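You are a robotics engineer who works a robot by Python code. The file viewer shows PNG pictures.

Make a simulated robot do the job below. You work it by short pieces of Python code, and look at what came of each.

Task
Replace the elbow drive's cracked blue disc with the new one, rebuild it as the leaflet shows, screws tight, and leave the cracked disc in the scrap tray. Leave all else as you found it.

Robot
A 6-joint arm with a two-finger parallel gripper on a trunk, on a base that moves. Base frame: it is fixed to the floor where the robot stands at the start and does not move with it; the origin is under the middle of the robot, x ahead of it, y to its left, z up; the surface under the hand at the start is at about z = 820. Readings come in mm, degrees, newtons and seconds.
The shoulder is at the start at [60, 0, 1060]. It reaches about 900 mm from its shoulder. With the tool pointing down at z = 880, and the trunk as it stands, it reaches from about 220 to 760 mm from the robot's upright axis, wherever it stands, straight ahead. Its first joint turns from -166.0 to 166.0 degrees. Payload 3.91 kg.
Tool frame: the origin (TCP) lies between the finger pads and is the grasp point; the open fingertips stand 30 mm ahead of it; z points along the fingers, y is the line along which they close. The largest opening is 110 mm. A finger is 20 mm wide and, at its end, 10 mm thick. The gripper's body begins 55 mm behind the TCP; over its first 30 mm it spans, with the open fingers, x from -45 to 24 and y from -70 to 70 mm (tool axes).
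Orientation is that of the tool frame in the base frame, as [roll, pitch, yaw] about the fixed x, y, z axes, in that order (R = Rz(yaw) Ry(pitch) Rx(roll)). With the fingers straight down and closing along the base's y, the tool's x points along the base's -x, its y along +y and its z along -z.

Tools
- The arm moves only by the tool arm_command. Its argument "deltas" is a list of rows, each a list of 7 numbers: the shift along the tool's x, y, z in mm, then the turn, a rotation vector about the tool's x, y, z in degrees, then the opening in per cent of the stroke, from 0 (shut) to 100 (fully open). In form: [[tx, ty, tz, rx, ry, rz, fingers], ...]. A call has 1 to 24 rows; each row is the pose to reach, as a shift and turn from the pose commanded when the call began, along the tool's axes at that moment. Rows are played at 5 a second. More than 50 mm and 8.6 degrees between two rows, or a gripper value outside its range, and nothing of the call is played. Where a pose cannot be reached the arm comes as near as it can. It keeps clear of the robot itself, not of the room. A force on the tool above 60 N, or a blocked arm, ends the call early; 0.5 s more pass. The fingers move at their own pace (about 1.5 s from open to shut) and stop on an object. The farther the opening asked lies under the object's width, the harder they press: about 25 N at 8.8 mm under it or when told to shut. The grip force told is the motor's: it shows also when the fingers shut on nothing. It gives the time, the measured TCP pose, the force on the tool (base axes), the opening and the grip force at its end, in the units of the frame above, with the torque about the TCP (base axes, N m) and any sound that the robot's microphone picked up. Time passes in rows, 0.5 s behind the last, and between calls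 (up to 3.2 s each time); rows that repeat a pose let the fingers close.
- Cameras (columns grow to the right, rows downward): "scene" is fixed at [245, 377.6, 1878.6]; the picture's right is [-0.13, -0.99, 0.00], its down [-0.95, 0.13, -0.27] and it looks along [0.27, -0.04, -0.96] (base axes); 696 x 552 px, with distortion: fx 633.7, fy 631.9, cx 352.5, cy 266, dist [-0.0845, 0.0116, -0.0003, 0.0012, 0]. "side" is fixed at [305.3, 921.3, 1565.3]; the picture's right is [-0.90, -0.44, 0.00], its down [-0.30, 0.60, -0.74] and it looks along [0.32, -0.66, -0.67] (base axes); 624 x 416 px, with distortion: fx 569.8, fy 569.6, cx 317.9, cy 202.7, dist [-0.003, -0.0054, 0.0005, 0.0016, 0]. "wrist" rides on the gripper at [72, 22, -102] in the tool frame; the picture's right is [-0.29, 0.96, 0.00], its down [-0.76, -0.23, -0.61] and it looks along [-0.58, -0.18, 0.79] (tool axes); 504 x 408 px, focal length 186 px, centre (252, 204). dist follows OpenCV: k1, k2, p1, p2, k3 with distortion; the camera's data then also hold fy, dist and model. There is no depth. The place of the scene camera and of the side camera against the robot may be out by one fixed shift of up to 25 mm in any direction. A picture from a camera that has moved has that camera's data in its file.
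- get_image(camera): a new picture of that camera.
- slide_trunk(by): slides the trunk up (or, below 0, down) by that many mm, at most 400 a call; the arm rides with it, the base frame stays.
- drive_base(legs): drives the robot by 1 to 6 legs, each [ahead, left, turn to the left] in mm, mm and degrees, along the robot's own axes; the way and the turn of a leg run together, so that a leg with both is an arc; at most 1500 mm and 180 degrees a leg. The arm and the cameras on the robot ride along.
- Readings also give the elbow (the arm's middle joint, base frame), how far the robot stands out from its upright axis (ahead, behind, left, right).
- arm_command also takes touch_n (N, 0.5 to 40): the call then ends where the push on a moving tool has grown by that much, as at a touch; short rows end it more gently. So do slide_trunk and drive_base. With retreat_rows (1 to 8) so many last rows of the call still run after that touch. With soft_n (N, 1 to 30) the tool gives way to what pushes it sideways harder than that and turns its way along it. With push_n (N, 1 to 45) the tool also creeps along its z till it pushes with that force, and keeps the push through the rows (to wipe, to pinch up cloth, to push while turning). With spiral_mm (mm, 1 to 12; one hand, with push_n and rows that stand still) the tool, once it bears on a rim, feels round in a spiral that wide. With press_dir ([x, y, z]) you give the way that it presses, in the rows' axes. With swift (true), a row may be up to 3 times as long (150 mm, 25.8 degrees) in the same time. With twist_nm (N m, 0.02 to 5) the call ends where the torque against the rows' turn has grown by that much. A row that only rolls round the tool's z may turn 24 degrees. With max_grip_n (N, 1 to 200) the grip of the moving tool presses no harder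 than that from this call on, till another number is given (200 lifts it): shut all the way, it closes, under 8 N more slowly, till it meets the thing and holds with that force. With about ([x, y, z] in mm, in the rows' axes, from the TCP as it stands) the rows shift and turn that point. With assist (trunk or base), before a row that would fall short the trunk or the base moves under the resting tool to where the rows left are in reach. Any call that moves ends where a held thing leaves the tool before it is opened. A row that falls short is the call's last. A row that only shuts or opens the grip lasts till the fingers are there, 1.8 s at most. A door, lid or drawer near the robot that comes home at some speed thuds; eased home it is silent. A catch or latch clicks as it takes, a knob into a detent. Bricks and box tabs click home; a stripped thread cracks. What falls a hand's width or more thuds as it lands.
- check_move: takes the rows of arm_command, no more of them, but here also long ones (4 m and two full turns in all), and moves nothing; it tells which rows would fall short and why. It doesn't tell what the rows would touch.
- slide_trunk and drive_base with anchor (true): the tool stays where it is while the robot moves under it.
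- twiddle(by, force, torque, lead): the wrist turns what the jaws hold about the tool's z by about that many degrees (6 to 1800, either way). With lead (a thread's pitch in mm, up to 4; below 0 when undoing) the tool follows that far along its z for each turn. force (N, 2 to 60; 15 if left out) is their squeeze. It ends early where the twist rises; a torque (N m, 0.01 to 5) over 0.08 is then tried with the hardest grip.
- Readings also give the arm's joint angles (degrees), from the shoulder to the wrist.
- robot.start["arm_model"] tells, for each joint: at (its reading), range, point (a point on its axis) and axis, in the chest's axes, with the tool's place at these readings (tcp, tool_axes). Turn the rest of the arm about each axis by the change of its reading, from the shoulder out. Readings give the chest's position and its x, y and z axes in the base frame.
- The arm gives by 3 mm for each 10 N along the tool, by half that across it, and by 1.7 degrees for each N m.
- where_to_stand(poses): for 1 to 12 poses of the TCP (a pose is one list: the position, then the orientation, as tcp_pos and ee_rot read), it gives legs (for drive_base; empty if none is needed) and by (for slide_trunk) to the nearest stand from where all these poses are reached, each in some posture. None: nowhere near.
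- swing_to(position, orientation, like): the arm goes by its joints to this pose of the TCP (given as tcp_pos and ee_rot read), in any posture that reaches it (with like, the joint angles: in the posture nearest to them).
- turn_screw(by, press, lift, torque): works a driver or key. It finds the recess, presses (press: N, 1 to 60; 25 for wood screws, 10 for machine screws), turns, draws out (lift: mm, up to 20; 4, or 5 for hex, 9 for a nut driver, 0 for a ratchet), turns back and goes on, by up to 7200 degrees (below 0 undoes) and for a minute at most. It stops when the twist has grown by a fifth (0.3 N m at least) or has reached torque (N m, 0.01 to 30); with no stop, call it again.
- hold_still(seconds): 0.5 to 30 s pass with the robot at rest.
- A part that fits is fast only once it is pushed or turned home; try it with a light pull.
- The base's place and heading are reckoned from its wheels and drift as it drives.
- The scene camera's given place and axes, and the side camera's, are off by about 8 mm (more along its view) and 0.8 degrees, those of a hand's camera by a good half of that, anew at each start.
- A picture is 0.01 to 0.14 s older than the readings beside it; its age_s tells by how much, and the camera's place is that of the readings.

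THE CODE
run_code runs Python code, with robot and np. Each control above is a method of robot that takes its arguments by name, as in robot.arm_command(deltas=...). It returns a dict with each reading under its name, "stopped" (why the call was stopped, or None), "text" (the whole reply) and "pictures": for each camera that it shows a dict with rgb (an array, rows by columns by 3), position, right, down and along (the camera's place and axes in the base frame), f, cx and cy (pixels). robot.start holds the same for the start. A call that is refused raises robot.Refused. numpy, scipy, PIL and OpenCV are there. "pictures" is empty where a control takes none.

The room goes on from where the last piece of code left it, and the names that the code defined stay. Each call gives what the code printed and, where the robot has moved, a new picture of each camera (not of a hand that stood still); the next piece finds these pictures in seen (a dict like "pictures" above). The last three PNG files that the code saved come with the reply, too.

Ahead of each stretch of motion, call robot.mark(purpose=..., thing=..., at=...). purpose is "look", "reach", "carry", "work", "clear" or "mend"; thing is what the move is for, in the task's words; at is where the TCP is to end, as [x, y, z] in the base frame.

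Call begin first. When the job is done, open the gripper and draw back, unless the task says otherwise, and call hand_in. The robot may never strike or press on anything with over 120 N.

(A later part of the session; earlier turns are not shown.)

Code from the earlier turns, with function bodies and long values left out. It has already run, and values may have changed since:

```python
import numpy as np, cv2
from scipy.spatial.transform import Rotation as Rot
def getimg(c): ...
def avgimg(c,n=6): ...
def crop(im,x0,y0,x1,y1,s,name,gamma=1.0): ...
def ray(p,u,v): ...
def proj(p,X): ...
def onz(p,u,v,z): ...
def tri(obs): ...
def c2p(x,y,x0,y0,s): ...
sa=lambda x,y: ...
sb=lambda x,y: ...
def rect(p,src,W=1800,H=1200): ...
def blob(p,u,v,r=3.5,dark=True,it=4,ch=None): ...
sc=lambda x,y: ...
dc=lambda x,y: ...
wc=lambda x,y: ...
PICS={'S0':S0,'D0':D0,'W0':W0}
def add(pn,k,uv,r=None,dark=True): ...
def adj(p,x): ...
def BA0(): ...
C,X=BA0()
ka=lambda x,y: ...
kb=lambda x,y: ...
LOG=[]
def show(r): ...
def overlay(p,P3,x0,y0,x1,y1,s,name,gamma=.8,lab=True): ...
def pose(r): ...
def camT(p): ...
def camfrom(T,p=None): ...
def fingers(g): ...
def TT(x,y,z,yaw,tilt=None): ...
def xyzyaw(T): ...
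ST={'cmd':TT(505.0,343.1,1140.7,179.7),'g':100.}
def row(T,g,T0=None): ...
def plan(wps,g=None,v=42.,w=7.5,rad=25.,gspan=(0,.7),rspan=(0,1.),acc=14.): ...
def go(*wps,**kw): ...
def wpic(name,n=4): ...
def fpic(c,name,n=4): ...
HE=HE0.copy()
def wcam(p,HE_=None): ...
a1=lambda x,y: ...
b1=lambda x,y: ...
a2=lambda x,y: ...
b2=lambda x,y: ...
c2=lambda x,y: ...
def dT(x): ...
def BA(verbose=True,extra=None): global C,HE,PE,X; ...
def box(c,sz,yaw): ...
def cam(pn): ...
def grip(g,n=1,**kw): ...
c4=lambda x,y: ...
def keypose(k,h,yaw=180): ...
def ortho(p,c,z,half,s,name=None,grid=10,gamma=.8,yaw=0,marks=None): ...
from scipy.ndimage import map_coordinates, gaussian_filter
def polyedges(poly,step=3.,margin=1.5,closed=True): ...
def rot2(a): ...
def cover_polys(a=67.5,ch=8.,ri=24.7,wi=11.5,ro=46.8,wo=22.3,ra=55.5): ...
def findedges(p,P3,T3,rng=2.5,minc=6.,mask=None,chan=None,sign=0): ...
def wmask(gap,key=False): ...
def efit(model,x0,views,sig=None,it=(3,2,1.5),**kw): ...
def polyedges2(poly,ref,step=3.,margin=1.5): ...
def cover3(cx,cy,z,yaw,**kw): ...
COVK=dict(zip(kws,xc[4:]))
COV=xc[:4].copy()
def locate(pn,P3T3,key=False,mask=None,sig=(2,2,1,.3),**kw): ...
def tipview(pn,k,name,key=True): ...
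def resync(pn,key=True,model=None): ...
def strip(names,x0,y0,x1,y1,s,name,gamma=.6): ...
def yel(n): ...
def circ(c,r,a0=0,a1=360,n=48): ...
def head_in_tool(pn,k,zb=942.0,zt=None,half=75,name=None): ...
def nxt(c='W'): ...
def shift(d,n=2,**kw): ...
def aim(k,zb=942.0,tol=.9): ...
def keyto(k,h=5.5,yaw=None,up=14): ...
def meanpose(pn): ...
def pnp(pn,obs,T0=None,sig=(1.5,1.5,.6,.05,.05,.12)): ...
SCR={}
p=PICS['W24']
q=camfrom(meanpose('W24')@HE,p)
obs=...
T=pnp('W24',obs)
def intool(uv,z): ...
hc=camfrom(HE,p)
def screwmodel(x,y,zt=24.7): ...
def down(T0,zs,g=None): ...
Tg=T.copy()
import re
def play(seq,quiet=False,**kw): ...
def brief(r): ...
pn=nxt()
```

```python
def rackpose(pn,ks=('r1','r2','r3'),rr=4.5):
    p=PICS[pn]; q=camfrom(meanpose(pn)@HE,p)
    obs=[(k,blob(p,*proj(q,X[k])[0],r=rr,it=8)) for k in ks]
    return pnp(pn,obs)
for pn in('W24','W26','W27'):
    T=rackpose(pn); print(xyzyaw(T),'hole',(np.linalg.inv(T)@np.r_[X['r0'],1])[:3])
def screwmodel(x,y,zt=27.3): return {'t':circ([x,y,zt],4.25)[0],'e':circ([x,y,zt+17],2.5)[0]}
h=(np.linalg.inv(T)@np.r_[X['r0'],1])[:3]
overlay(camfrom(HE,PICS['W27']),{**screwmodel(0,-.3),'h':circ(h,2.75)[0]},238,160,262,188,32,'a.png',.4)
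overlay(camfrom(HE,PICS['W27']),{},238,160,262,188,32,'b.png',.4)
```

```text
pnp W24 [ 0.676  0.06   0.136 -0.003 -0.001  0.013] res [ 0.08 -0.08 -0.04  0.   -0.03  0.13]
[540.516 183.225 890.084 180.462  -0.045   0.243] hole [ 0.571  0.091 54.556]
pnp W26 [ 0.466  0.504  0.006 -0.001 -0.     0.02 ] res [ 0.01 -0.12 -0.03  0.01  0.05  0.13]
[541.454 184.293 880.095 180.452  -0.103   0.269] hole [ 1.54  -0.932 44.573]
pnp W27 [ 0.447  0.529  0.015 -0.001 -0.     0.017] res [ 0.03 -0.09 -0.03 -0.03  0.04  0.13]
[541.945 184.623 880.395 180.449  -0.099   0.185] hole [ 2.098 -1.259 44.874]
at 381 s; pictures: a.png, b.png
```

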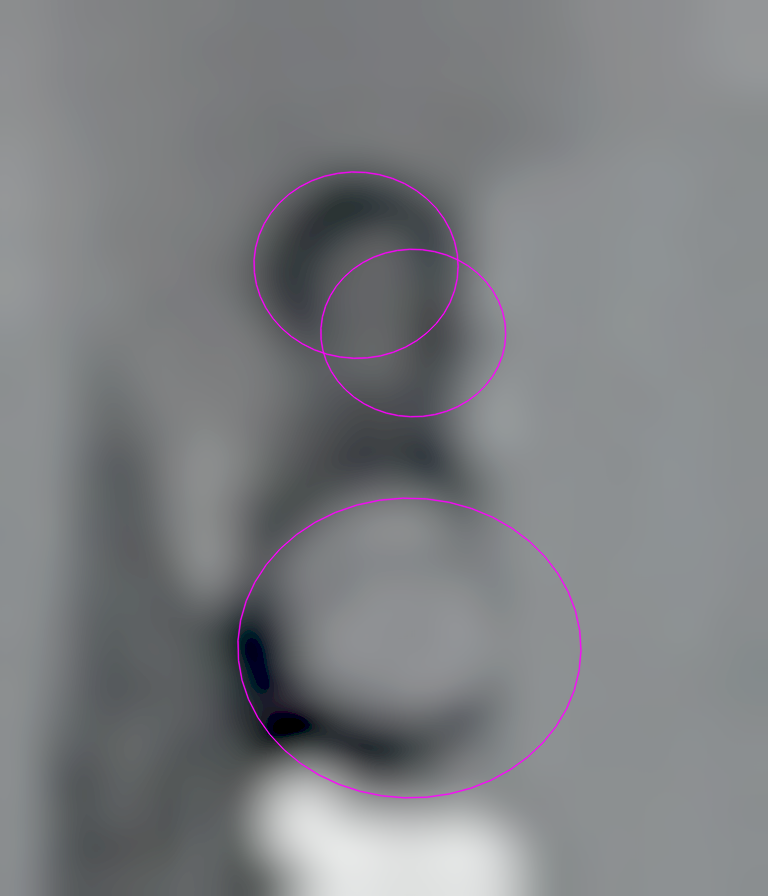

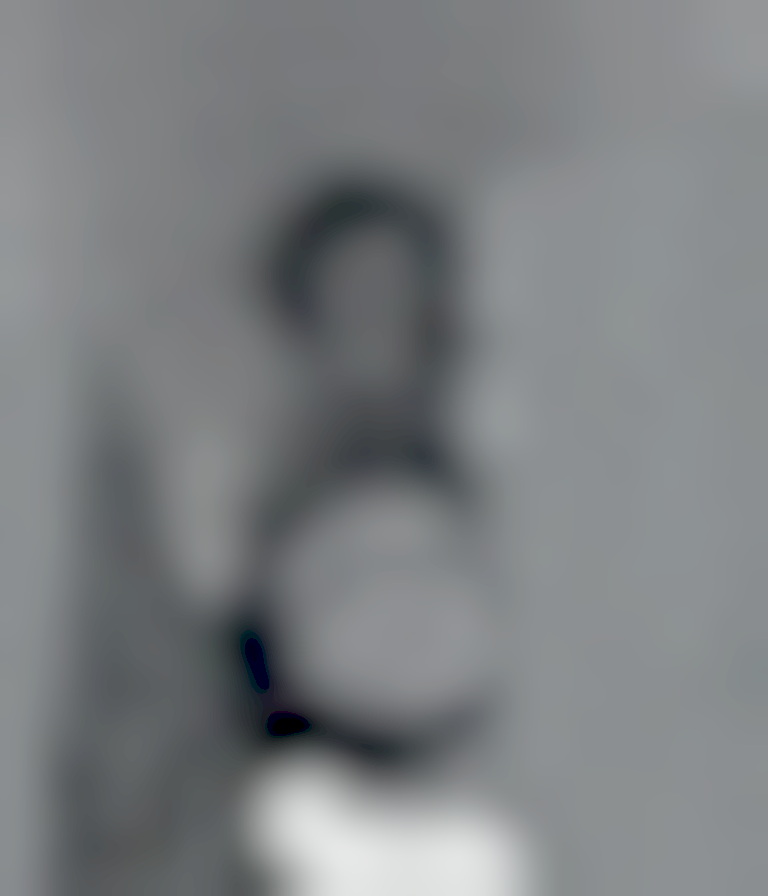

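```python
for l in LOG[-26:]:
    print(l['t'],l['tcp_pos'],l['ee_rot'],l['joint angles'],l['chest position'],l['trunk travel left (down, up)'],np.array(l['chest axes'])[2,:2]*1000)
print(LOG[-1]['text'])
```

```text
7.1 [754.3, 192.4, 984.9] [179.8, 0.1, -90.2] [11.0, 54.0, 0.0, 49.4, 0.0, 76.8, -101.2] [108.5, 308.9, 1059.9] [-500.0, 90.0] [1.1 0.2]
9.4 [754.8, 192.2, 921.5] [-180.0, 0.0, -90.6] [10.9, 58.2, 0.0, 53.0, 0.0, 68.7, -100.6] [108.6, 308.9, 1059.9] [-500.0, 90.0] [1.2 0.2]
14.2 [584.9, 309.5, 1064.3] [-179.8, -0.1, 179.9] [-0.6, 22.0, 0.0, 87.1, -0.1, 70.9, 0.4] [108.0, 309.2, 1059.9] [-500.0, 90.0] [0.7 0.4]
15.1 [587.4, 311.5, 1051.6] [-179.8, -0.1, 179.9] [-0.8, 23.0, 0.0, 88.0, -0.2, 69.1, 0.5] [108.0, 309.2, 1059.9] [-500.0, 90.0] [0.6 0.5]
48.9 [586.2, 312.1, 1049.0] [-179.9, 0.0, 140.1] [-0.7, 23.2, 0.0, 88.7, -0.1, 68.2, 40.4] [109.4, 309.1, 1059.9] [-500.0, 90.0] [0.5 0.5]
50.8 [589.9, 418.2, 1050.9] [-179.8, -0.2, 140.0] [-14.9, 25.5, 0.0, 84.8, 0.2, 69.9, 54.5] [109.5, 309.3, 1059.9] [-500.0, 90.0] [0.6 0.7]
113.5 [589.8, 419.5, 1050.1] [179.7, -1.3, 152.3] [-14.5, 25.9, 0.0, 84.4, 1.2, 70.5, 41.5] [109.4, 309.3, 1059.9] [-500.0, 90.0] [0.5 0.7]
115.2 [479.1, 420.8, 1050.9] [-180.0, -0.1, 152.4] [-20.1, 10.4, 0.0, 104.1, 0.1, 65.7, 47.4] [109.2, 309.3, 1059.9] [-500.0, 90.0] [0.3 0.7]
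159.6 [480.0, 420.2, 1049.0] [-179.8, -0.1, -47.5] [-20.1, 10.4, 0.0, 104.6, 0.0, 64.7, -112.7] [109.2, 309.3, 1059.9] [-500.0, 90.0] [0.4 0.7]
165.0 [477.7, 313.1, 1052.8] [-180.0, 0.0, 151.9] [-1.1, 7.1, 0.0, 107.4, 0.0, 65.4, 28.9] [109.0, 309.1, 1059.9] [-500.0, 90.0] [0.2 0.5]
165.4 [479.2, 312.8, 1050.8] [179.9, 0.0, 149.9] [-1.0, 7.3, 0.0, 107.5, 0.0, 65.2, 30.8] [109.1, 309.1, 1059.9] [-500.0, 90.0] [0.3 0.4]
166.0 [475.0, 312.7, 1050.9] [179.9, 0.0, 149.9] [-1.0, 7.1, 0.0, 107.7, 0.0, 65.1, 30.7] [109.0, 309.1, 1059.9] [-500.0, 90.0] [0.2 0.4]
207.7 [478.1, 312.1, 1049.7] [179.7, -0.1, -71.3] [-1.2, 7.6, 0.0, 107.7, -0.2, 64.9, -107.9] [109.1, 309.1, 1059.9] [-500.0, 90.0] [0.3 0.5]
211.7 [586.9, 417.9, 1053.4] [-180.0, 0.1, 164.9] [-15.0, 25.0, 0.0, 85.1, 0.0, 69.7, 29.8] [109.4, 309.3, 1059.9] [-500.0, 90.0] [0.6 0.7]
245.6 [586.6, 417.9, 1048.1] [179.8, 0.3, -152.5] [-14.9, 25.1, 0.0, 85.9, 0.2, 68.6, -12.9] [109.5, 309.4, 1059.9] [-500.0, 90.0] [0.7 0.7]
249.2 [752.7, 190.1, 968.3] [179.6, -0.2, -90.8] [10.9, 54.9, 0.0, 50.9, -0.3, 74.4, -100.5] [111.4, 308.8, 1059.5] [-500.0, 90.0] [1.2 0.2]
252.2 [755.3, 193.1, 920.5] [179.9, 0.1, -90.6] [10.9, 58.4, 0.0, 52.6, 0.1, 69.0, -100.6] [111.2, 308.8, 1059.5] [-500.0, 90.0] [1.1 0.1]
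252.9 [756.4, 193.0, 919.6] [179.9, 0.1, -90.6] [10.9, 58.5, 0.0, 52.6, 0.1, 69.0, -100.5] [111.4, 308.9, 1059.5] [-500.0, 90.0] [1.2 0.2]
257.2 [585.6, 311.7, 987.3] [-179.9, -0.1, 179.9] [-0.8, 28.3, 0.0, 93.4, -0.1, 58.2, 0.6] [110.1, 308.3, 1060.0] [-500.0, 90.0] [0.7 0.5]
259.0 [585.7, 311.0, 973.6] [179.9, 0.1, -179.7] [-0.6, 29.7, 0.0, 94.4, 0.2, 55.8, -0.2] [110.1, 308.1, 1060.1] [-500.0, 90.0] [0.7 0.3]
324.4 [586.6, 310.7, 975.3] [179.6, -0.2, -28.9] [-0.9, 29.5, 0.0, 94.0, -0.6, 56.5, -150.2] [110.1, 308.3, 1060.0] [-500.0, 90.0] [0.7 0.5]
373.0 [585.9, 310.6, 983.5] [179.7, -0.2, -28.7] [-0.9, 28.6, 0.0, 93.6, -0.5, 57.8, -150.4] [110.1, 308.3, 1060.0] [-500.0, 90.0] [0.7 0.5]
378.1 [540.3, 183.5, 891.4] [-179.9, -0.3, -179.7] [18.0, 36.6, 0.0, 102.2, -0.3, 41.3, -18.5] [110.1, 307.9, 1060.0] [-500.0, 90.0] [0.7 0.1]
378.8 [540.7, 184.1, 889.7] [-180.0, -0.3, -179.6] [18.2, 36.9, 0.0, 102.2, -0.3, 41.1, -18.7] [110.1, 307.9, 1060.0] [-500.0, 90.0] [0.7 0.1]
380.4 [541.0, 183.9, 879.6] [-180.0, -0.3, -179.6] [18.0, 38.3, 0.0, 102.3, -0.3, 39.6, -18.5] [110.1, 307.9, 1060.0] [-500.0, 90.0] [0.7 0.1]
381.4 [541.5, 184.2, 879.9] [-180.0, -0.2, -179.6] [18.0, 38.3, 0.0, 102.2, -0.3, 39.6, -18.5] [110.1, 307.9, 1060.0] [-500.0, 90.0] [0.7 0.1]
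t: 381.4
tcp_pos: [541.5, 184.2, 879.9]
ee_rot: [-180.0, -0.2, -179.6]
force: [0.3, 0.0, 0.8]
wrist_torque: [-0.03, -0.04, 0.0]
finger_gap: 8.5
finger_force: 17.6
joint angles: [18.0, 38.3, 0.0, 102.2, -0.3, 39.6, -18.5]
elbow: [359.8, 244.2, 1367.5]
joints allow a turn about the tool's z of: [190.0, -150.0]
trunk travel left (down, up): [-500.0, 90.0]
robot x, y, heading: [110.8, 308.9, -0.3]
stands out: [490.0, 296.0, 296.0, 296.0]
chest position: [110.1, 307.9, 1060.0]
chest axes: [[1.0, -0.0062, -0.0007], [0.0062, 1.0, -0.0001], [0.0007, 0.0001, 1.0]]
stopped in row 3: the force on the tool changed by as much as was asked; the commanded pose now lies on the row's line, as far along as the tool got
at 381 s; pictures: none, as the robot has not moved
```

```python
T=rackpose('W27'); ST['cmd']=T.copy()
robot.mark(purpose='mend',thing='cover screw onto the rack hole',at=[*X['r0'][:2],868.5])
Tg=T.copy(); Tg[:3,3]+=[-1.45,-.85,0]
r=play(down(Tg,[881.0,880,878.5,877,875,872.5,870.5,869,868.5]),touch_n=4)
pn=nxt(); wpic(pn); T=rackpose(pn); print(xyzyaw(T),'hole',(np.linalg.inv(T)@np.r_[X['r0'],1])[:3]); overlay(camfrom(HE,PICS[pn]),{},226,150,276,200,16,'a.png',.4)
```

```text
pnp W27 [ 0.447  0.529  0.015 -0.001 -0.     0.017] res [ 0.03 -0.09 -0.03 -0.03  0.04  0.13]
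t: 383.5 | tcp_pos: [538.5, 184.6, 869.1] | ee_rot: [-180.0, -0.2, -179.6] | force: [0.9, -0.2, -0.1] | wrist_torque: [-0.02, -0.02, -0.04] | finger_gap: 8.5 | finger_force: 17.3
W28 cmd [540.495 183.773 868.5   180.449  -0.099   0.185] 
  read-cmd [-1.995  0.827  0.6   -0.049  0.098  0.015] cam-cmd [-2.549 -2.245 -0.314 -0.125 -0.114 -0.029]
pnp W28 [ 1.488 -0.164  0.113 -0.002 -0.001  0.025] res [-0.01 -0.08 -0.04  0.05  0.07  0.11]
[539.712 182.899 868.756 180.487  -0.11    0.177] hole [-0.107  0.432 33.224]
at 384 s; pictures: scene, wrist, side, a.png
```

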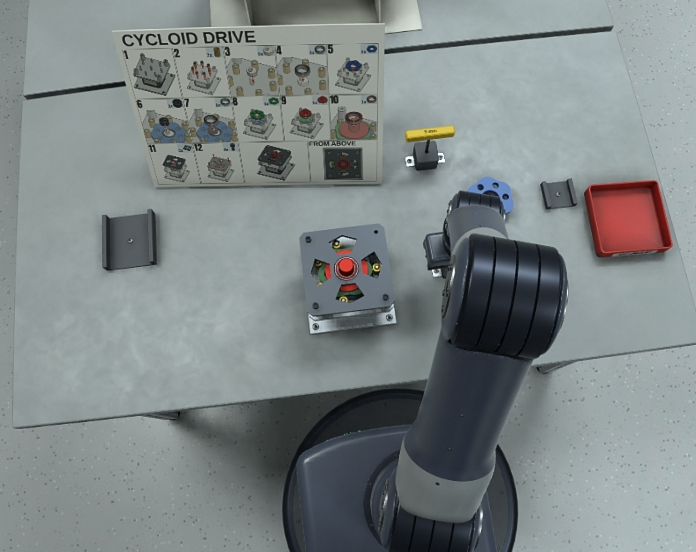

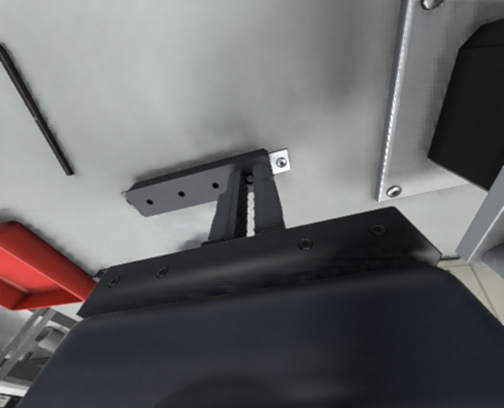

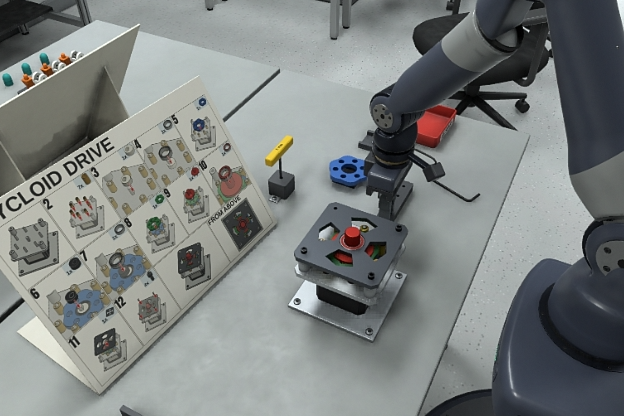

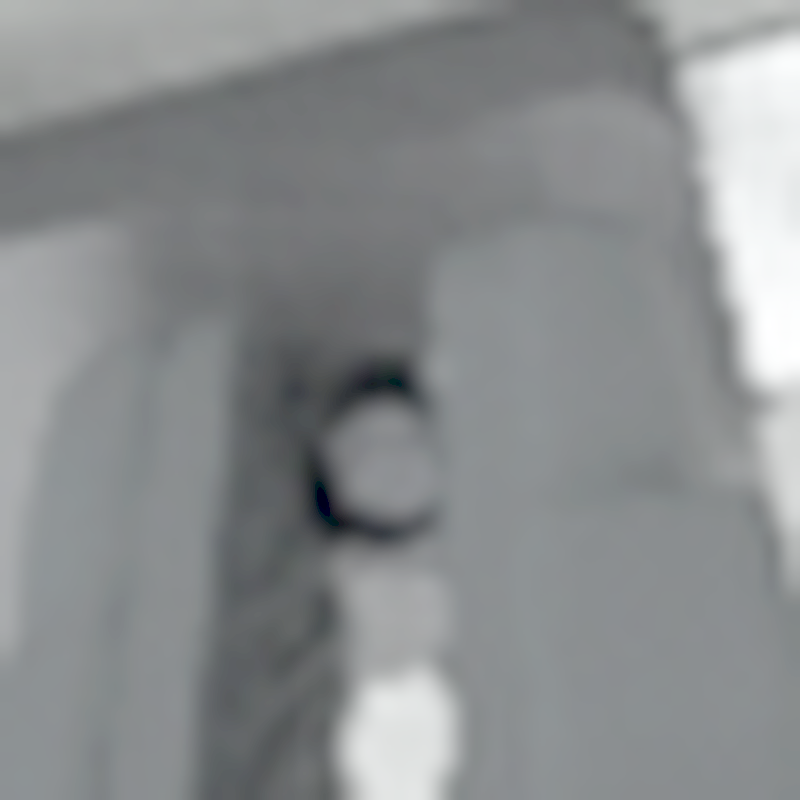

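```python
def head_in_tool(pn,k,zb=942.4,half=70,name=None,T=None):
    p=PICS[pn]
    if T is None:
        T=meanpose(pn); T[2,3]=(2*T[2,3]+p['cmd'][2,3])/3
    q=camfrom(T@HE,p); c0=SCR[k] if k in SCR else X[k][:2]; d=q['position'][:2]-c0; a=np.degrees(np.arctan2(d[1],d[0]))
    best=None; g=p['rgb'].astype(float).mean(2)
    for dx in np.arange(-3.5,3.6,.25):
        for dy in np.arange(-3.5,3.6,.25):
            c=[c0[0]+dx,c0[1]+dy,zb]; i_=proj(q,circ(c,3.4,a-half,a+half,15)[0]); o_=proj(q,circ(c,5.1,a-half,a+half,15)[0])
            s_=(np.log(5+map_coordinates(g,o_.T[::-1],order=1))-np.log(5+map_coordinates(g,i_.T[::-1],order=1))).mean()
            if best is None or s_>best[0]: best=(s_,c)
    x=efit(lambda x:circ([x[0],x[1],zb],4.25,a-half,a+half,21),best[1][:2],[(q,None)],it=(1.,.8),minc=3)
    pt=(np.linalg.inv(T)@np.r_[x,zb+2.5,1])[:3]
    print(pn,k,'head in tool',pt,'z used',round(T[2,3],2))
    if name:
        uv=proj(q,[*c0,zb+2])[0].round().astype(int)
        overlay(q,{'b':circ([*x,zb],4.25)[0],'t':circ([*x,zb+5],4.25)[0]},uv[0]-22,uv[1]-22,uv[0]+22,uv[1]+22,14,name,.5)
    return pt
def toscrew(k,yaw=180):
    robot.mark(purpose='reach',thing='next cover screw',at=[*SCR[k],973.2])
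    a=ST['cmd'].copy(); a[2,3]=975
    zc=1000 if k in('sNR','sFR') else 1012
    r=go(a,TT(SCR[k][0]*.5+a[0,3]*.5,262,zc,0),TT(*SCR[k],zc,0),TT(*SCR[k],979,yaw),g=21,gspan=(.1,.5),rad=22,acc=10)
    pn=nxt(); wpic(pn); return pn
ST['cmd']=T.copy(); ST['cmd'][:2,3]+=[.3,.3]
robot.mark(purpose='clear',thing='cover screw in the rack',at=[*X['r0'][:2],900])
r=grip(15)
pn=toscrew('sNR'); pt=head_in_tool(pn,'sNR',name='a.png')
fpic('side','Dx'); crop(PICS['Dx']['rgb'],370,165,430,235,12,'b.png',.6)
```

```text
t: 384.1 | tcp_pos: [538.0, 182.3, 867.6] | ee_rot: [-180.0, -0.3, -179.6] | force: [0.2, -0.2, -0.5] | mean force: [-0.07, 0.2, 0.07] | wrist_torque: [0.0, -0.01, 0.0] | finger_gap: 16.6 | finger_force: 0.0
t: 386.6 | tcp_pos: [477.8, 312.9, 978.3] | ee_rot: [180.0, 0.1, 179.9] | force: [-0.2, -1.1, 0.2] | wrist_torque: [0.03, 0.01, -0.01] | finger_gap: 22.7 | finger_force: 0.1
W29 cmd [477.615 311.969 979.    180.      0.     -0.   ] 
  read-cmd [ 0.185  0.931 -0.7   -0.1   -0.    -0.1  ] cam-cmd [-1.829 -0.587  0.122 -0.349  0.012 -0.181]
  efit n [21] med px 0.2
W29 sNR head in tool [-0.736 -0.803 33.909] z used 978.81
at 387 s; pictures: scene, wrist, side, a.png, b.png
```

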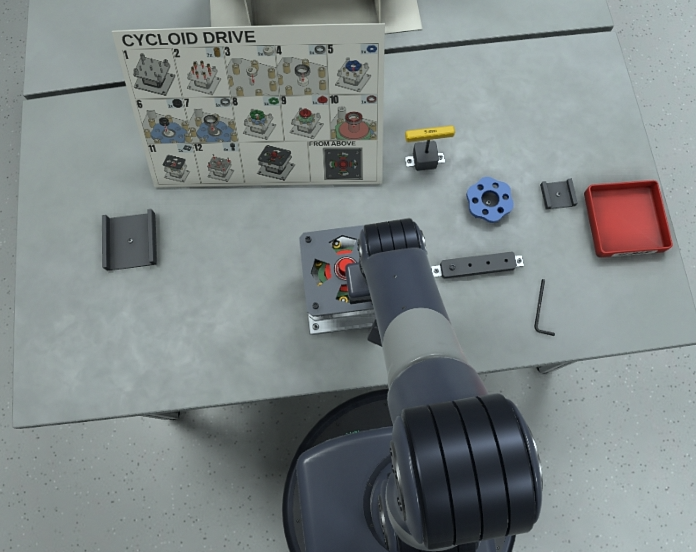

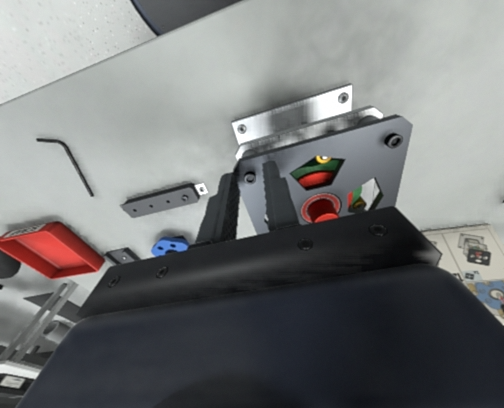

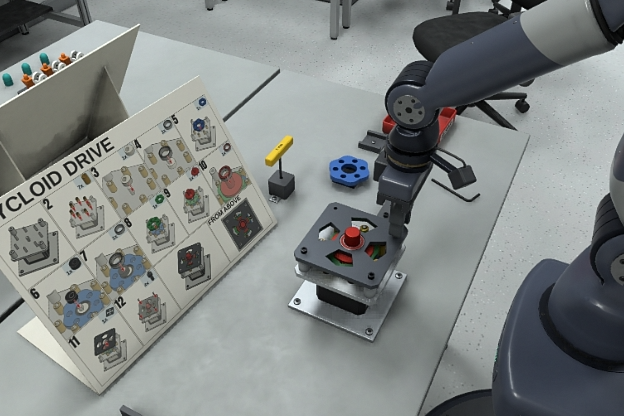

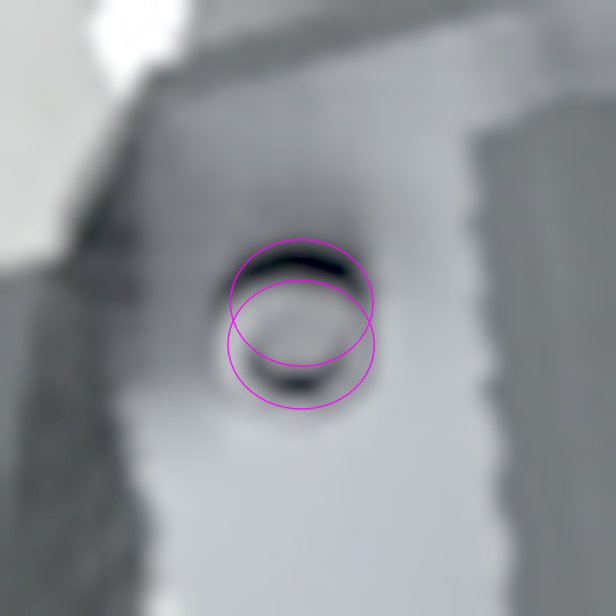

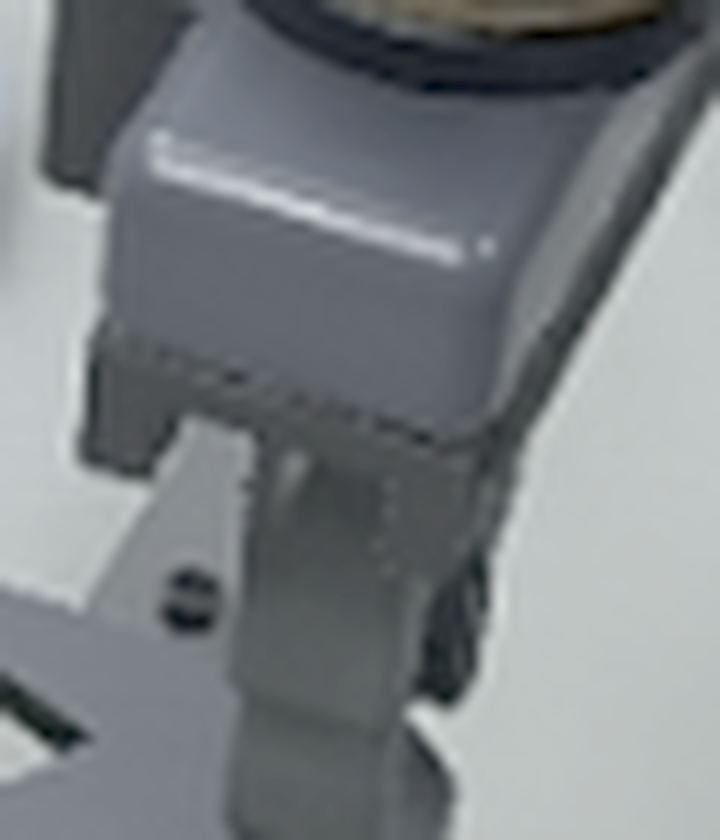

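```python
def unscrew(k,pn,pt):
    p=PICS[pn]; p['cmd0']=p['cmd'].copy(); p['cmd'][:3,:3]=meanpose(pn)[:3,:3]
    T=locate(pn,cover3(*COV,**COVK),it=(2,1.5,1)); p['cmd']=p['cmd0']
    pc=(np.linalg.inv(T)@np.r_[SCR[k],945,1])[:3]; print('by cover',pc,'by head',pt)
    e=pt[:2] if np.linalg.norm(pc[:2]-pt[:2])>1.2 else (pt[:2]+pc[:2])/2
    Tg=ST['cmd'].copy(); Tg[:3,3]+=Tg[:3,:2]@e*.7; Tg[2,3]=973.1
    r=play(plan([Tg],acc=3,g=15))
    robot.mark(purpose='work',thing='unscrew the cover screw',at=[*SCR[k],981])
    for i in range(3):
        r=robot.twiddle(by=-1800,force=20,lead=-.75); brief(r)
        if r['stopped']: break
    ST['cmd']=pose(r); ST['g']=0.
    pn=nxt(); wpic(pn); ST['cmd']=meanpose(pn); ST['cmd'][:2,3]=(ST['cmd'][:2,3]+SCR[k])/2
    return r
r=unscrew('sNR',pn,pt)
```

```text
efit n [138] med px 0.1
  located W29 offset [-0.47   0.826 -0.451 -0.215]
by cover [-0.393 -0.827 33.55 ] by head [-0.736 -0.803 33.909]
t: 387.3 | tcp_pos: [477.5, 313.4, 972.7] | ee_rot: [180.0, 0.0, 179.9] | force: [0.4, 0.3, 0.2] | wrist_torque: [0.0, -0.03, -0.01] | finger_gap: 16.7 | finger_force: 0.0
t: 453.6 | tcp_pos: [478.4, 311.1, 975.1] | ee_rot: [-179.8, 1.0, -28.9] | force: [0.0, -0.2, 0.0] | mean force: [0.07, 0.56, 0.14] | wrist_torque: [0.01, -0.04, 0.0] | finger_gap: 16.7 | finger_force: 0.1 | fingers rolled: -1050.0 | strokes: 7
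t: 491.1 | tcp_pos: [477.9, 312.9, 981.3] | ee_rot: [179.9, 1.0, -28.7] | force: [-0.4, 0.9, 0.1] | wrist_torque: [0.01, 0.03, -0.02] | finger_gap: 8.5 | finger_force: 18.2 | fingers rolled: -540.0 | strokes: 4 | stopped: it has come off its thread and is still held
W30 cmd [477.9   312.9   981.3   331.3     0.392   0.925] 
  read-cmd [0. 0. 0. 0. 0. 0.] cam-cmd [-0.224 -0.455  0.974 -0.107 -0.067  0.111]
at 491 s; pictures: scene, wrist, side
```

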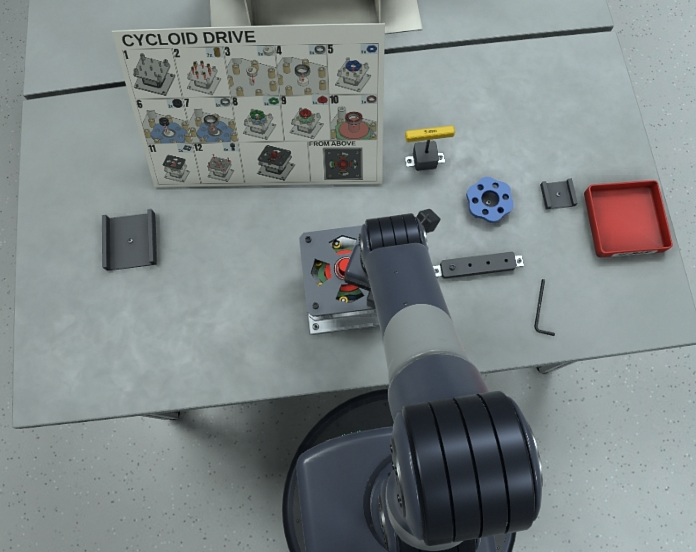

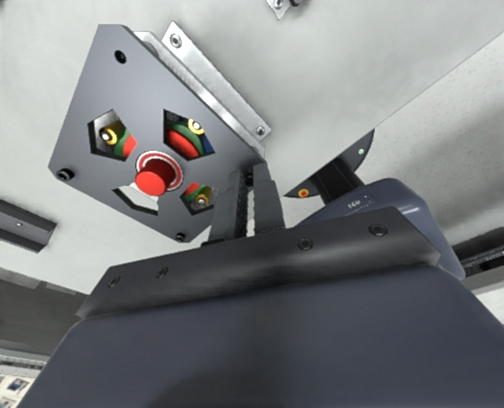

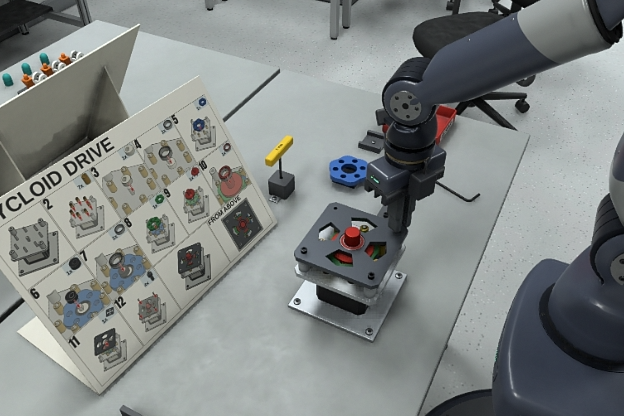

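```python
def plan(wps,g=None,v=42.,w=8.3,rad=25.,gspan=(0,.7),rspan=(0,1.),acc=14.,tail=0):
    T0=ST['cmd']; Pn=[T0[:3,3]]+[T[:3,3] for T in wps]
    pts=[Pn[0]]
    for i in range(1,len(Pn)-1):
        a,b,c=Pn[i-1:i+2]; la=np.linalg.norm(b-a); lc=np.linalg.norm(c-b)
        r_=min(rad,la*.5,lc*.5); p0=b+(a-b)/max(la,1e-9)*r_; p1=b+(c-b)/max(lc,1e-9)*r_
        for t in np.linspace(0,1,9): pts.append((1-t)**2*p0+2*t*(1-t)*b+t*t*p1)
    pts.append(Pn[-1]); pts=np.array(pts)
    s=np.r_[0,np.cumsum(np.linalg.norm(np.diff(pts,axis=0),axis=1))]; L=s[-1]
    rv=Rot.from_matrix(wps[-1][:3,:3]@T0[:3,:3].T).as_rotvec(degrees=True); A=np.linalg.norm(rv)
    g=ST['g'] if g is None else g
    for n in range(1,200):
        k=np.arange(1,n+1); st=np.minimum(np.minimum(k,n+1-k-(.5 if n>2 else 0))*acc,v)
        if st.sum()<L: continue
        u=np.cumsum(st)/st.sum()
        act=np.where((np.r_[0,u[:-1]]>=rspan[0]-1e-9)&(u<=rspan[1]+1e-9))[0]
        if len(act)==0:
            if A>1e-3 and n<30: continue
            act=np.array([n-1])
        m=len(act); kk=np.arange(1,m+1); rs=np.minimum(np.minimum(kk,m+1-kk)/2.,1); ur=np.zeros(n); ur[act]=rs/rs.sum()
        if ur.max()*A<=w: break
    ur=np.cumsum(ur); out=[]
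    for ui,uri in zip(u,ur):
        T=np.eye(4); T[:3,3]=[np.interp(ui*L,s,pts[:,j]) for j in range(3)] if L>1e-6 else Pn[-1]
        T[:3,:3]=Rot.from_rotvec(rv*uri,degrees=True).as_matrix()@T0[:3,:3]
        f=np.clip((ui-gspan[0])/(gspan[1]-gspan[0]),0,1)
        out.append((T,ST['g']+(g-ST['g'])*f))
    return out
def rackpose(pn,rr=4.5,skip=()):
    p=PICS[pn]; q=camfrom(meanpose(pn)@HE,p); m=wmask(p['gap']); obs=[]
    for k in('r0','r1','r2','r3'):
        if k in skip: continue
        uv=proj(q,X[k])[0]
        if m[int(uv[1]),int(uv[0])]: obs.append((k,blob(p,*uv,r=rr,it=8)))
    return obs
RK=np.mean([X['r%d'%i] for i in range(4)],0); RKY=np.degrees(np.arctan2(X['r0'][1]-X['r3'][1],X['r0'][0]-X['r3'][0]))-90
def rack3(hw=13.,hl=64.,z=None,c=None,yaw=None):
    c=RK if c is None else c; pl=np.array([[hw,-hl],[hw,hl],[-hw,hl],[-hw,-hl]]); ref=np.array([[13,-64],[13,64],[-13,64],[-13,-64.]])
    a,b=polyedges2(pl,ref,step=3,margin=4); R=rot2(RKY if yaw is None else yaw)
    return np.c_[a@R.T+c[:2],np.full(len(a),c[2])],np.c_[b@R.T,np.zeros(len(b))]
xr=efit(lambda x:rack3(x[0],x[1],c=RK+[x[2],x[3],0]),[14,63,0,0],[(cam('W24'),wmask(8.5)),(cam('W4'),wmask(15,True)),(cam('W27'),wmask(8.5))],it=(2,1.5,1)); print(xr)
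def rackloc(pn,skip=()):
    p=PICS[pn]; p['cmd0']=p['cmd'].copy(); p['cmd']=meanpose(pn); p['cmd'][2,3]=(2*p['cmd'][2,3]+p['cmd0'][2,3])/3
    E=[rack3(xr[0],xr[1],c=RK+[xr[2],xr[3],0])]+[circ(X[k],2.55,0,345,24) for k in('r0','r1','r2','r3') if k not in skip]
    T=locate(pn,(np.vstack([e[0] for e in E]),np.vstack([e[1] for e in E])),sig=(2,2,.15,.1),it=(3,2,1.2)); p['cmd']=p['cmd0']; return T
for pn in('W24','W27','W28'):
    T=rackloc(pn,skip=('r0',)); print((np.linalg.inv(T)@np.r_[X['r0'],1])[:3])
def torack(k,h):
    robot.mark(purpose='carry',thing='cover screw to the rack',at=[*X[h][:2],867])
    a=ST['cmd'].copy(); a[2,3]=1012 if k in('sNR','sFR') else 1030
    b=TT(SCR[k][0]*.4+X[h][0]*.6,245,a[2,3]-4,0)
    r=go(a,b,TT(*X[h][:2],935,0),TT(*X[h][:2],883,180),rspan=(0,.995),rad=16,acc=9)
    pn=nxt(); p=wpic(pn); return pn
pn=torack('sNR','r1')
T=rackloc(pn,skip=('r0','r1')); h=(np.linalg.inv(T)@np.r_[X['r1'],1])[:3]; print(xyzyaw(T),'hole',h)
strip(['W24',pn],236,155,266,192,24,'a.png',.4)
overlay(cam(pn),{**{k:circ(X[k],2.75)[0] for k in('r0','r1','r2','r3')},'rk':rack3(xr[0],xr[1],c=RK+[xr[2],xr[3],0])[0]},160,135,320,215,10,'b.png',.5)
```

```text
efit n [73, 93, 72] med px 0.16
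[14.859 64.959 -0.171  0.444]
  efit n [145] med px 0.09
  located W24 offset [0.498 0.106 0.222 0.148]
[ 0.393  0.043 54.659]
  efit n [144] med px 0.1
  located W27 offset [ 0.387  0.413 -0.017  0.162]
[ 2.04  -1.139 44.648]
  efit n [124] med px 0.08
  located W28 offset [ 1.561 -0.364 -0.13   0.115]
[-0.036  0.631 32.934]
t: 495.5 | tcp_pos: [539.9, 151.2, 881.1] | ee_rot: [179.9, 0.1, 179.7] | force: [-0.3, -0.7, -0.2] | wrist_torque: [0.01, -0.01, -0.02] | finger_gap: 8.5 | finger_force: 18.1
W31 cmd [539.216 151.429 883.    180.      0.     -0.   ] 
  read-cmd [ 0.684 -0.229 -1.9   -0.3    0.099 -0.101] cam-cmd [-0.44  -1.245 -1.441 -0.314  0.1    0.001]
  efit n [122] med px 0.08
  located W31 offset [ 1.151 -0.133 -0.025  0.393]
[540.489 150.559 881.861 180.186   0.1    -0.049] hole [ 1.31   0.793 46.334]
at 496 s; pictures: scene, wrist, side, a.png, b.png
```

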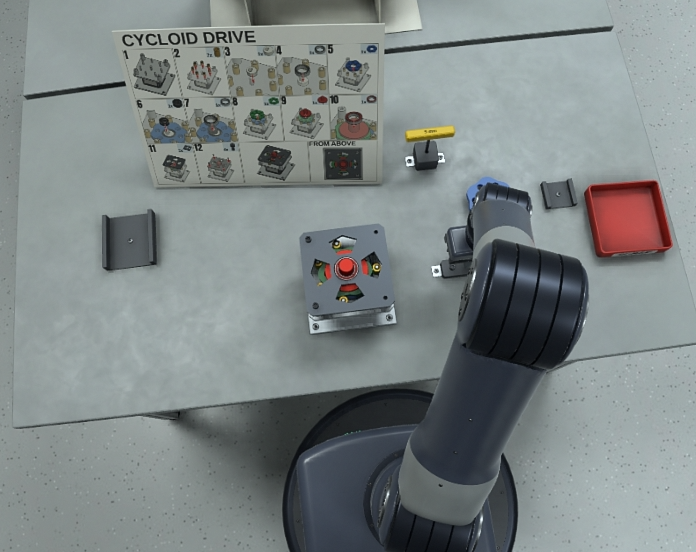

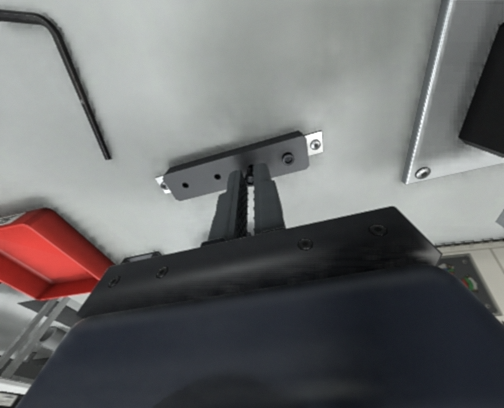

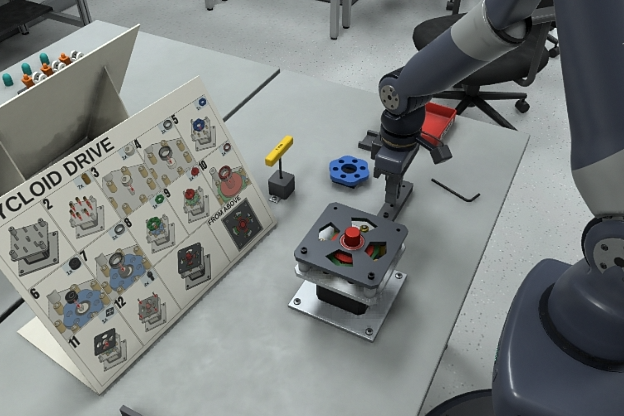

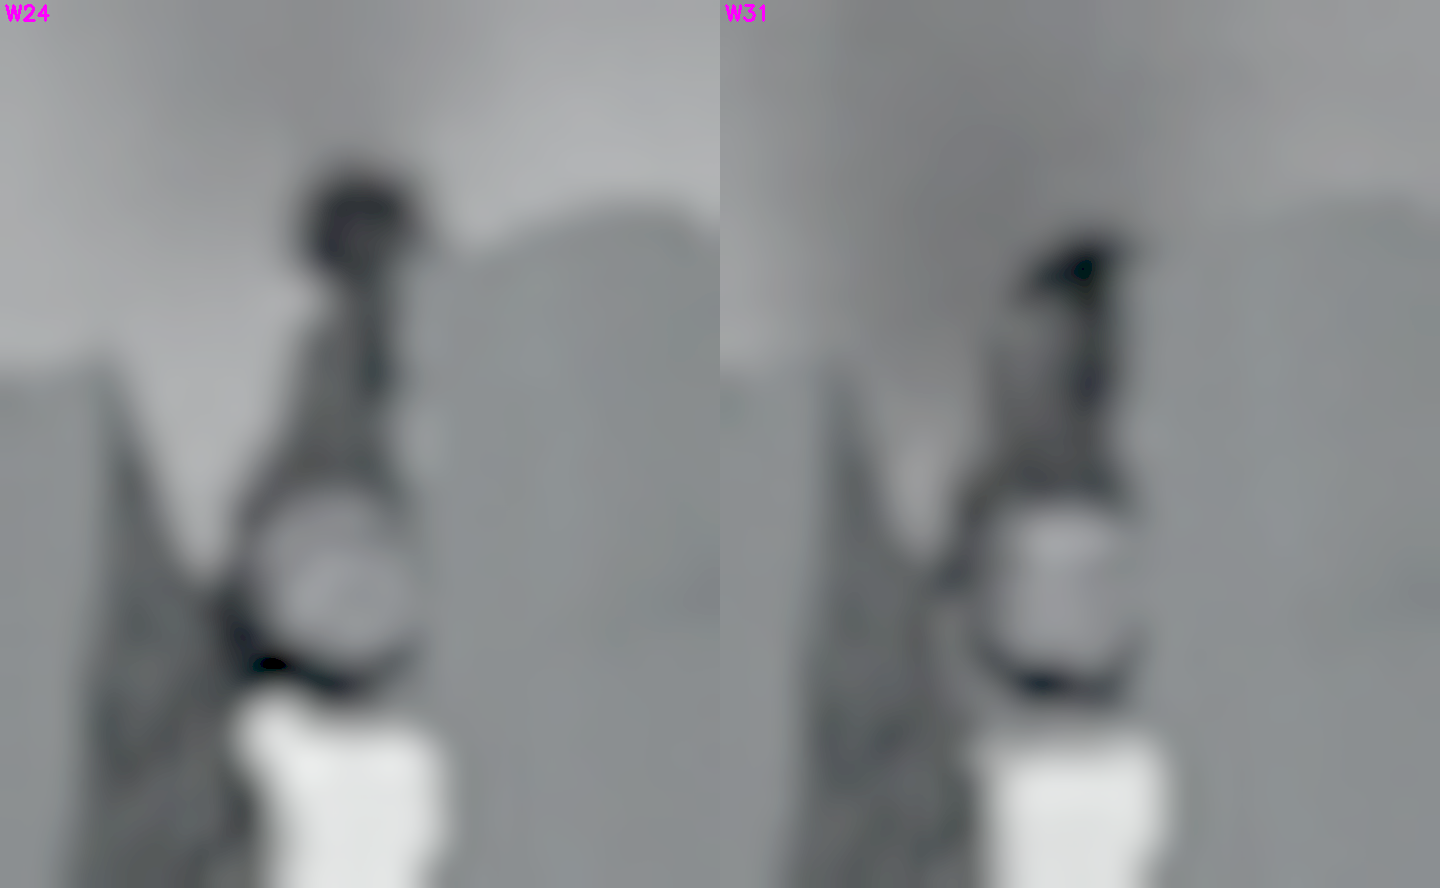

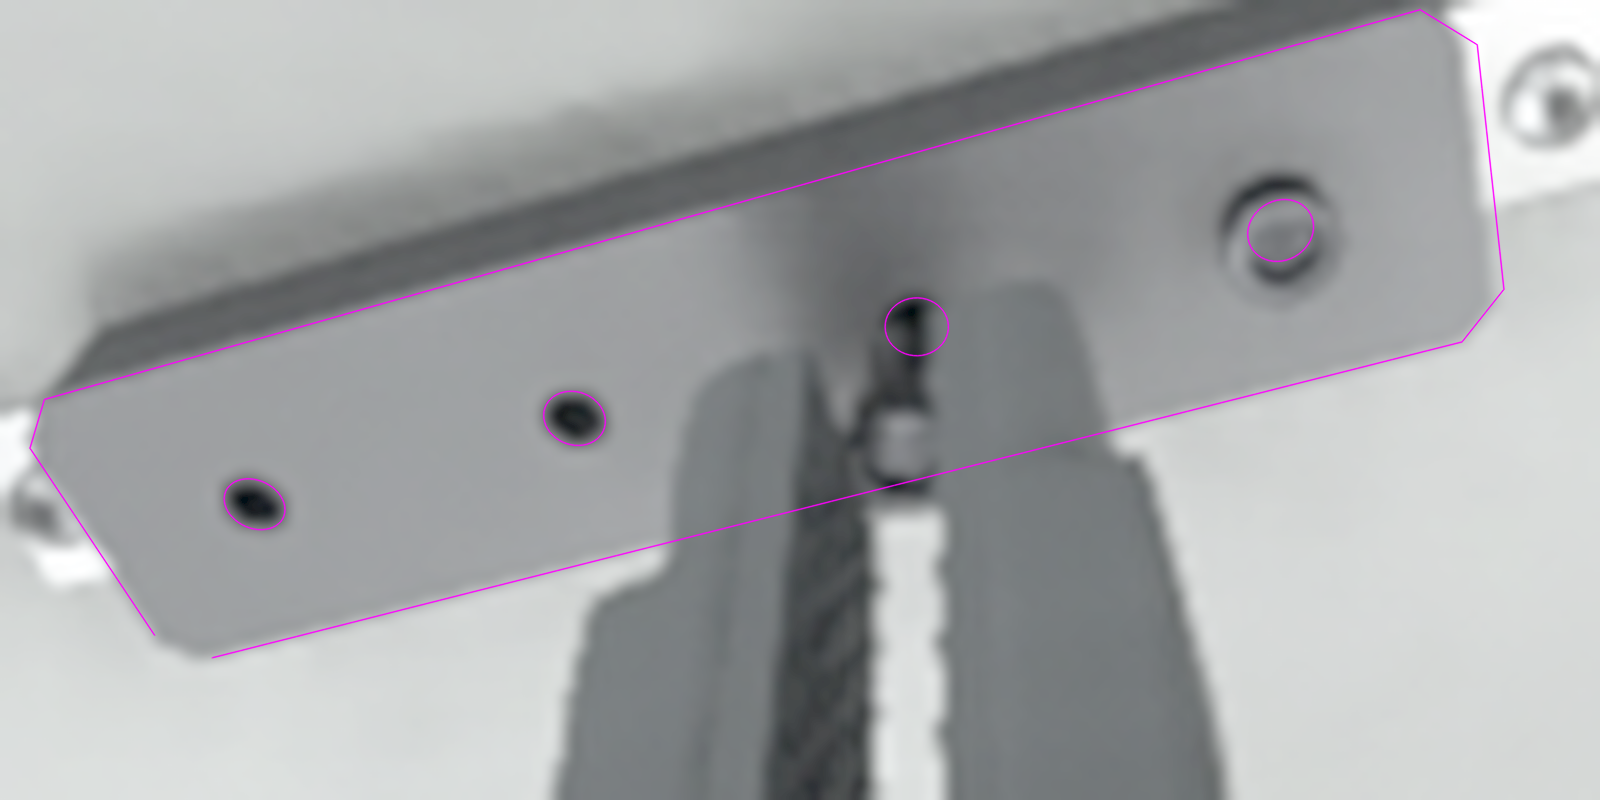

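```python
Tg=ST['cmd'].copy(); Tg[:3,3]+=[-.4,1.1,0]
r=play(down(Tg,[882.5,881.8,880.8,879.5,878,875.5,873,870.5,869,868.6]),touch_n=4)
pn=nxt(); wpic(pn); T=rackloc(pn,skip=('r0','r1')); h=(np.linalg.inv(T)@np.r_[X['r1'],1])[:3]; print(xyzyaw(T),'hole',h)
strip(['W31',pn],236,155,266,192,24,'a.png',.4)
```

```text
t: 497.7 | tcp_pos: [539.4, 151.4, 868.9] | ee_rot: [179.8, 0.0, -180.0] | force: [1.5, -0.6, 0.8] | wrist_torque: [-0.06, -0.07, 0.02] | finger_gap: 8.5 | finger_force: 18.4
W32 cmd [538.816 152.529 868.6   180.      0.     -0.   ] 
  read-cmd [ 0.584 -1.129  0.3   -0.     0.2    0.   ] cam-cmd [-0.42  -0.022  0.045 -0.165  0.176 -0.089]
  efit n [111] med px 0.11
  located W32 offset [0.568 0.73  0.036 0.137]
[539.466 152.683 868.751 180.155   0.188  -0.044] hole [ 0.279 -1.363 33.219]
at 498 s; pictures: scene, wrist, side, a.png
```

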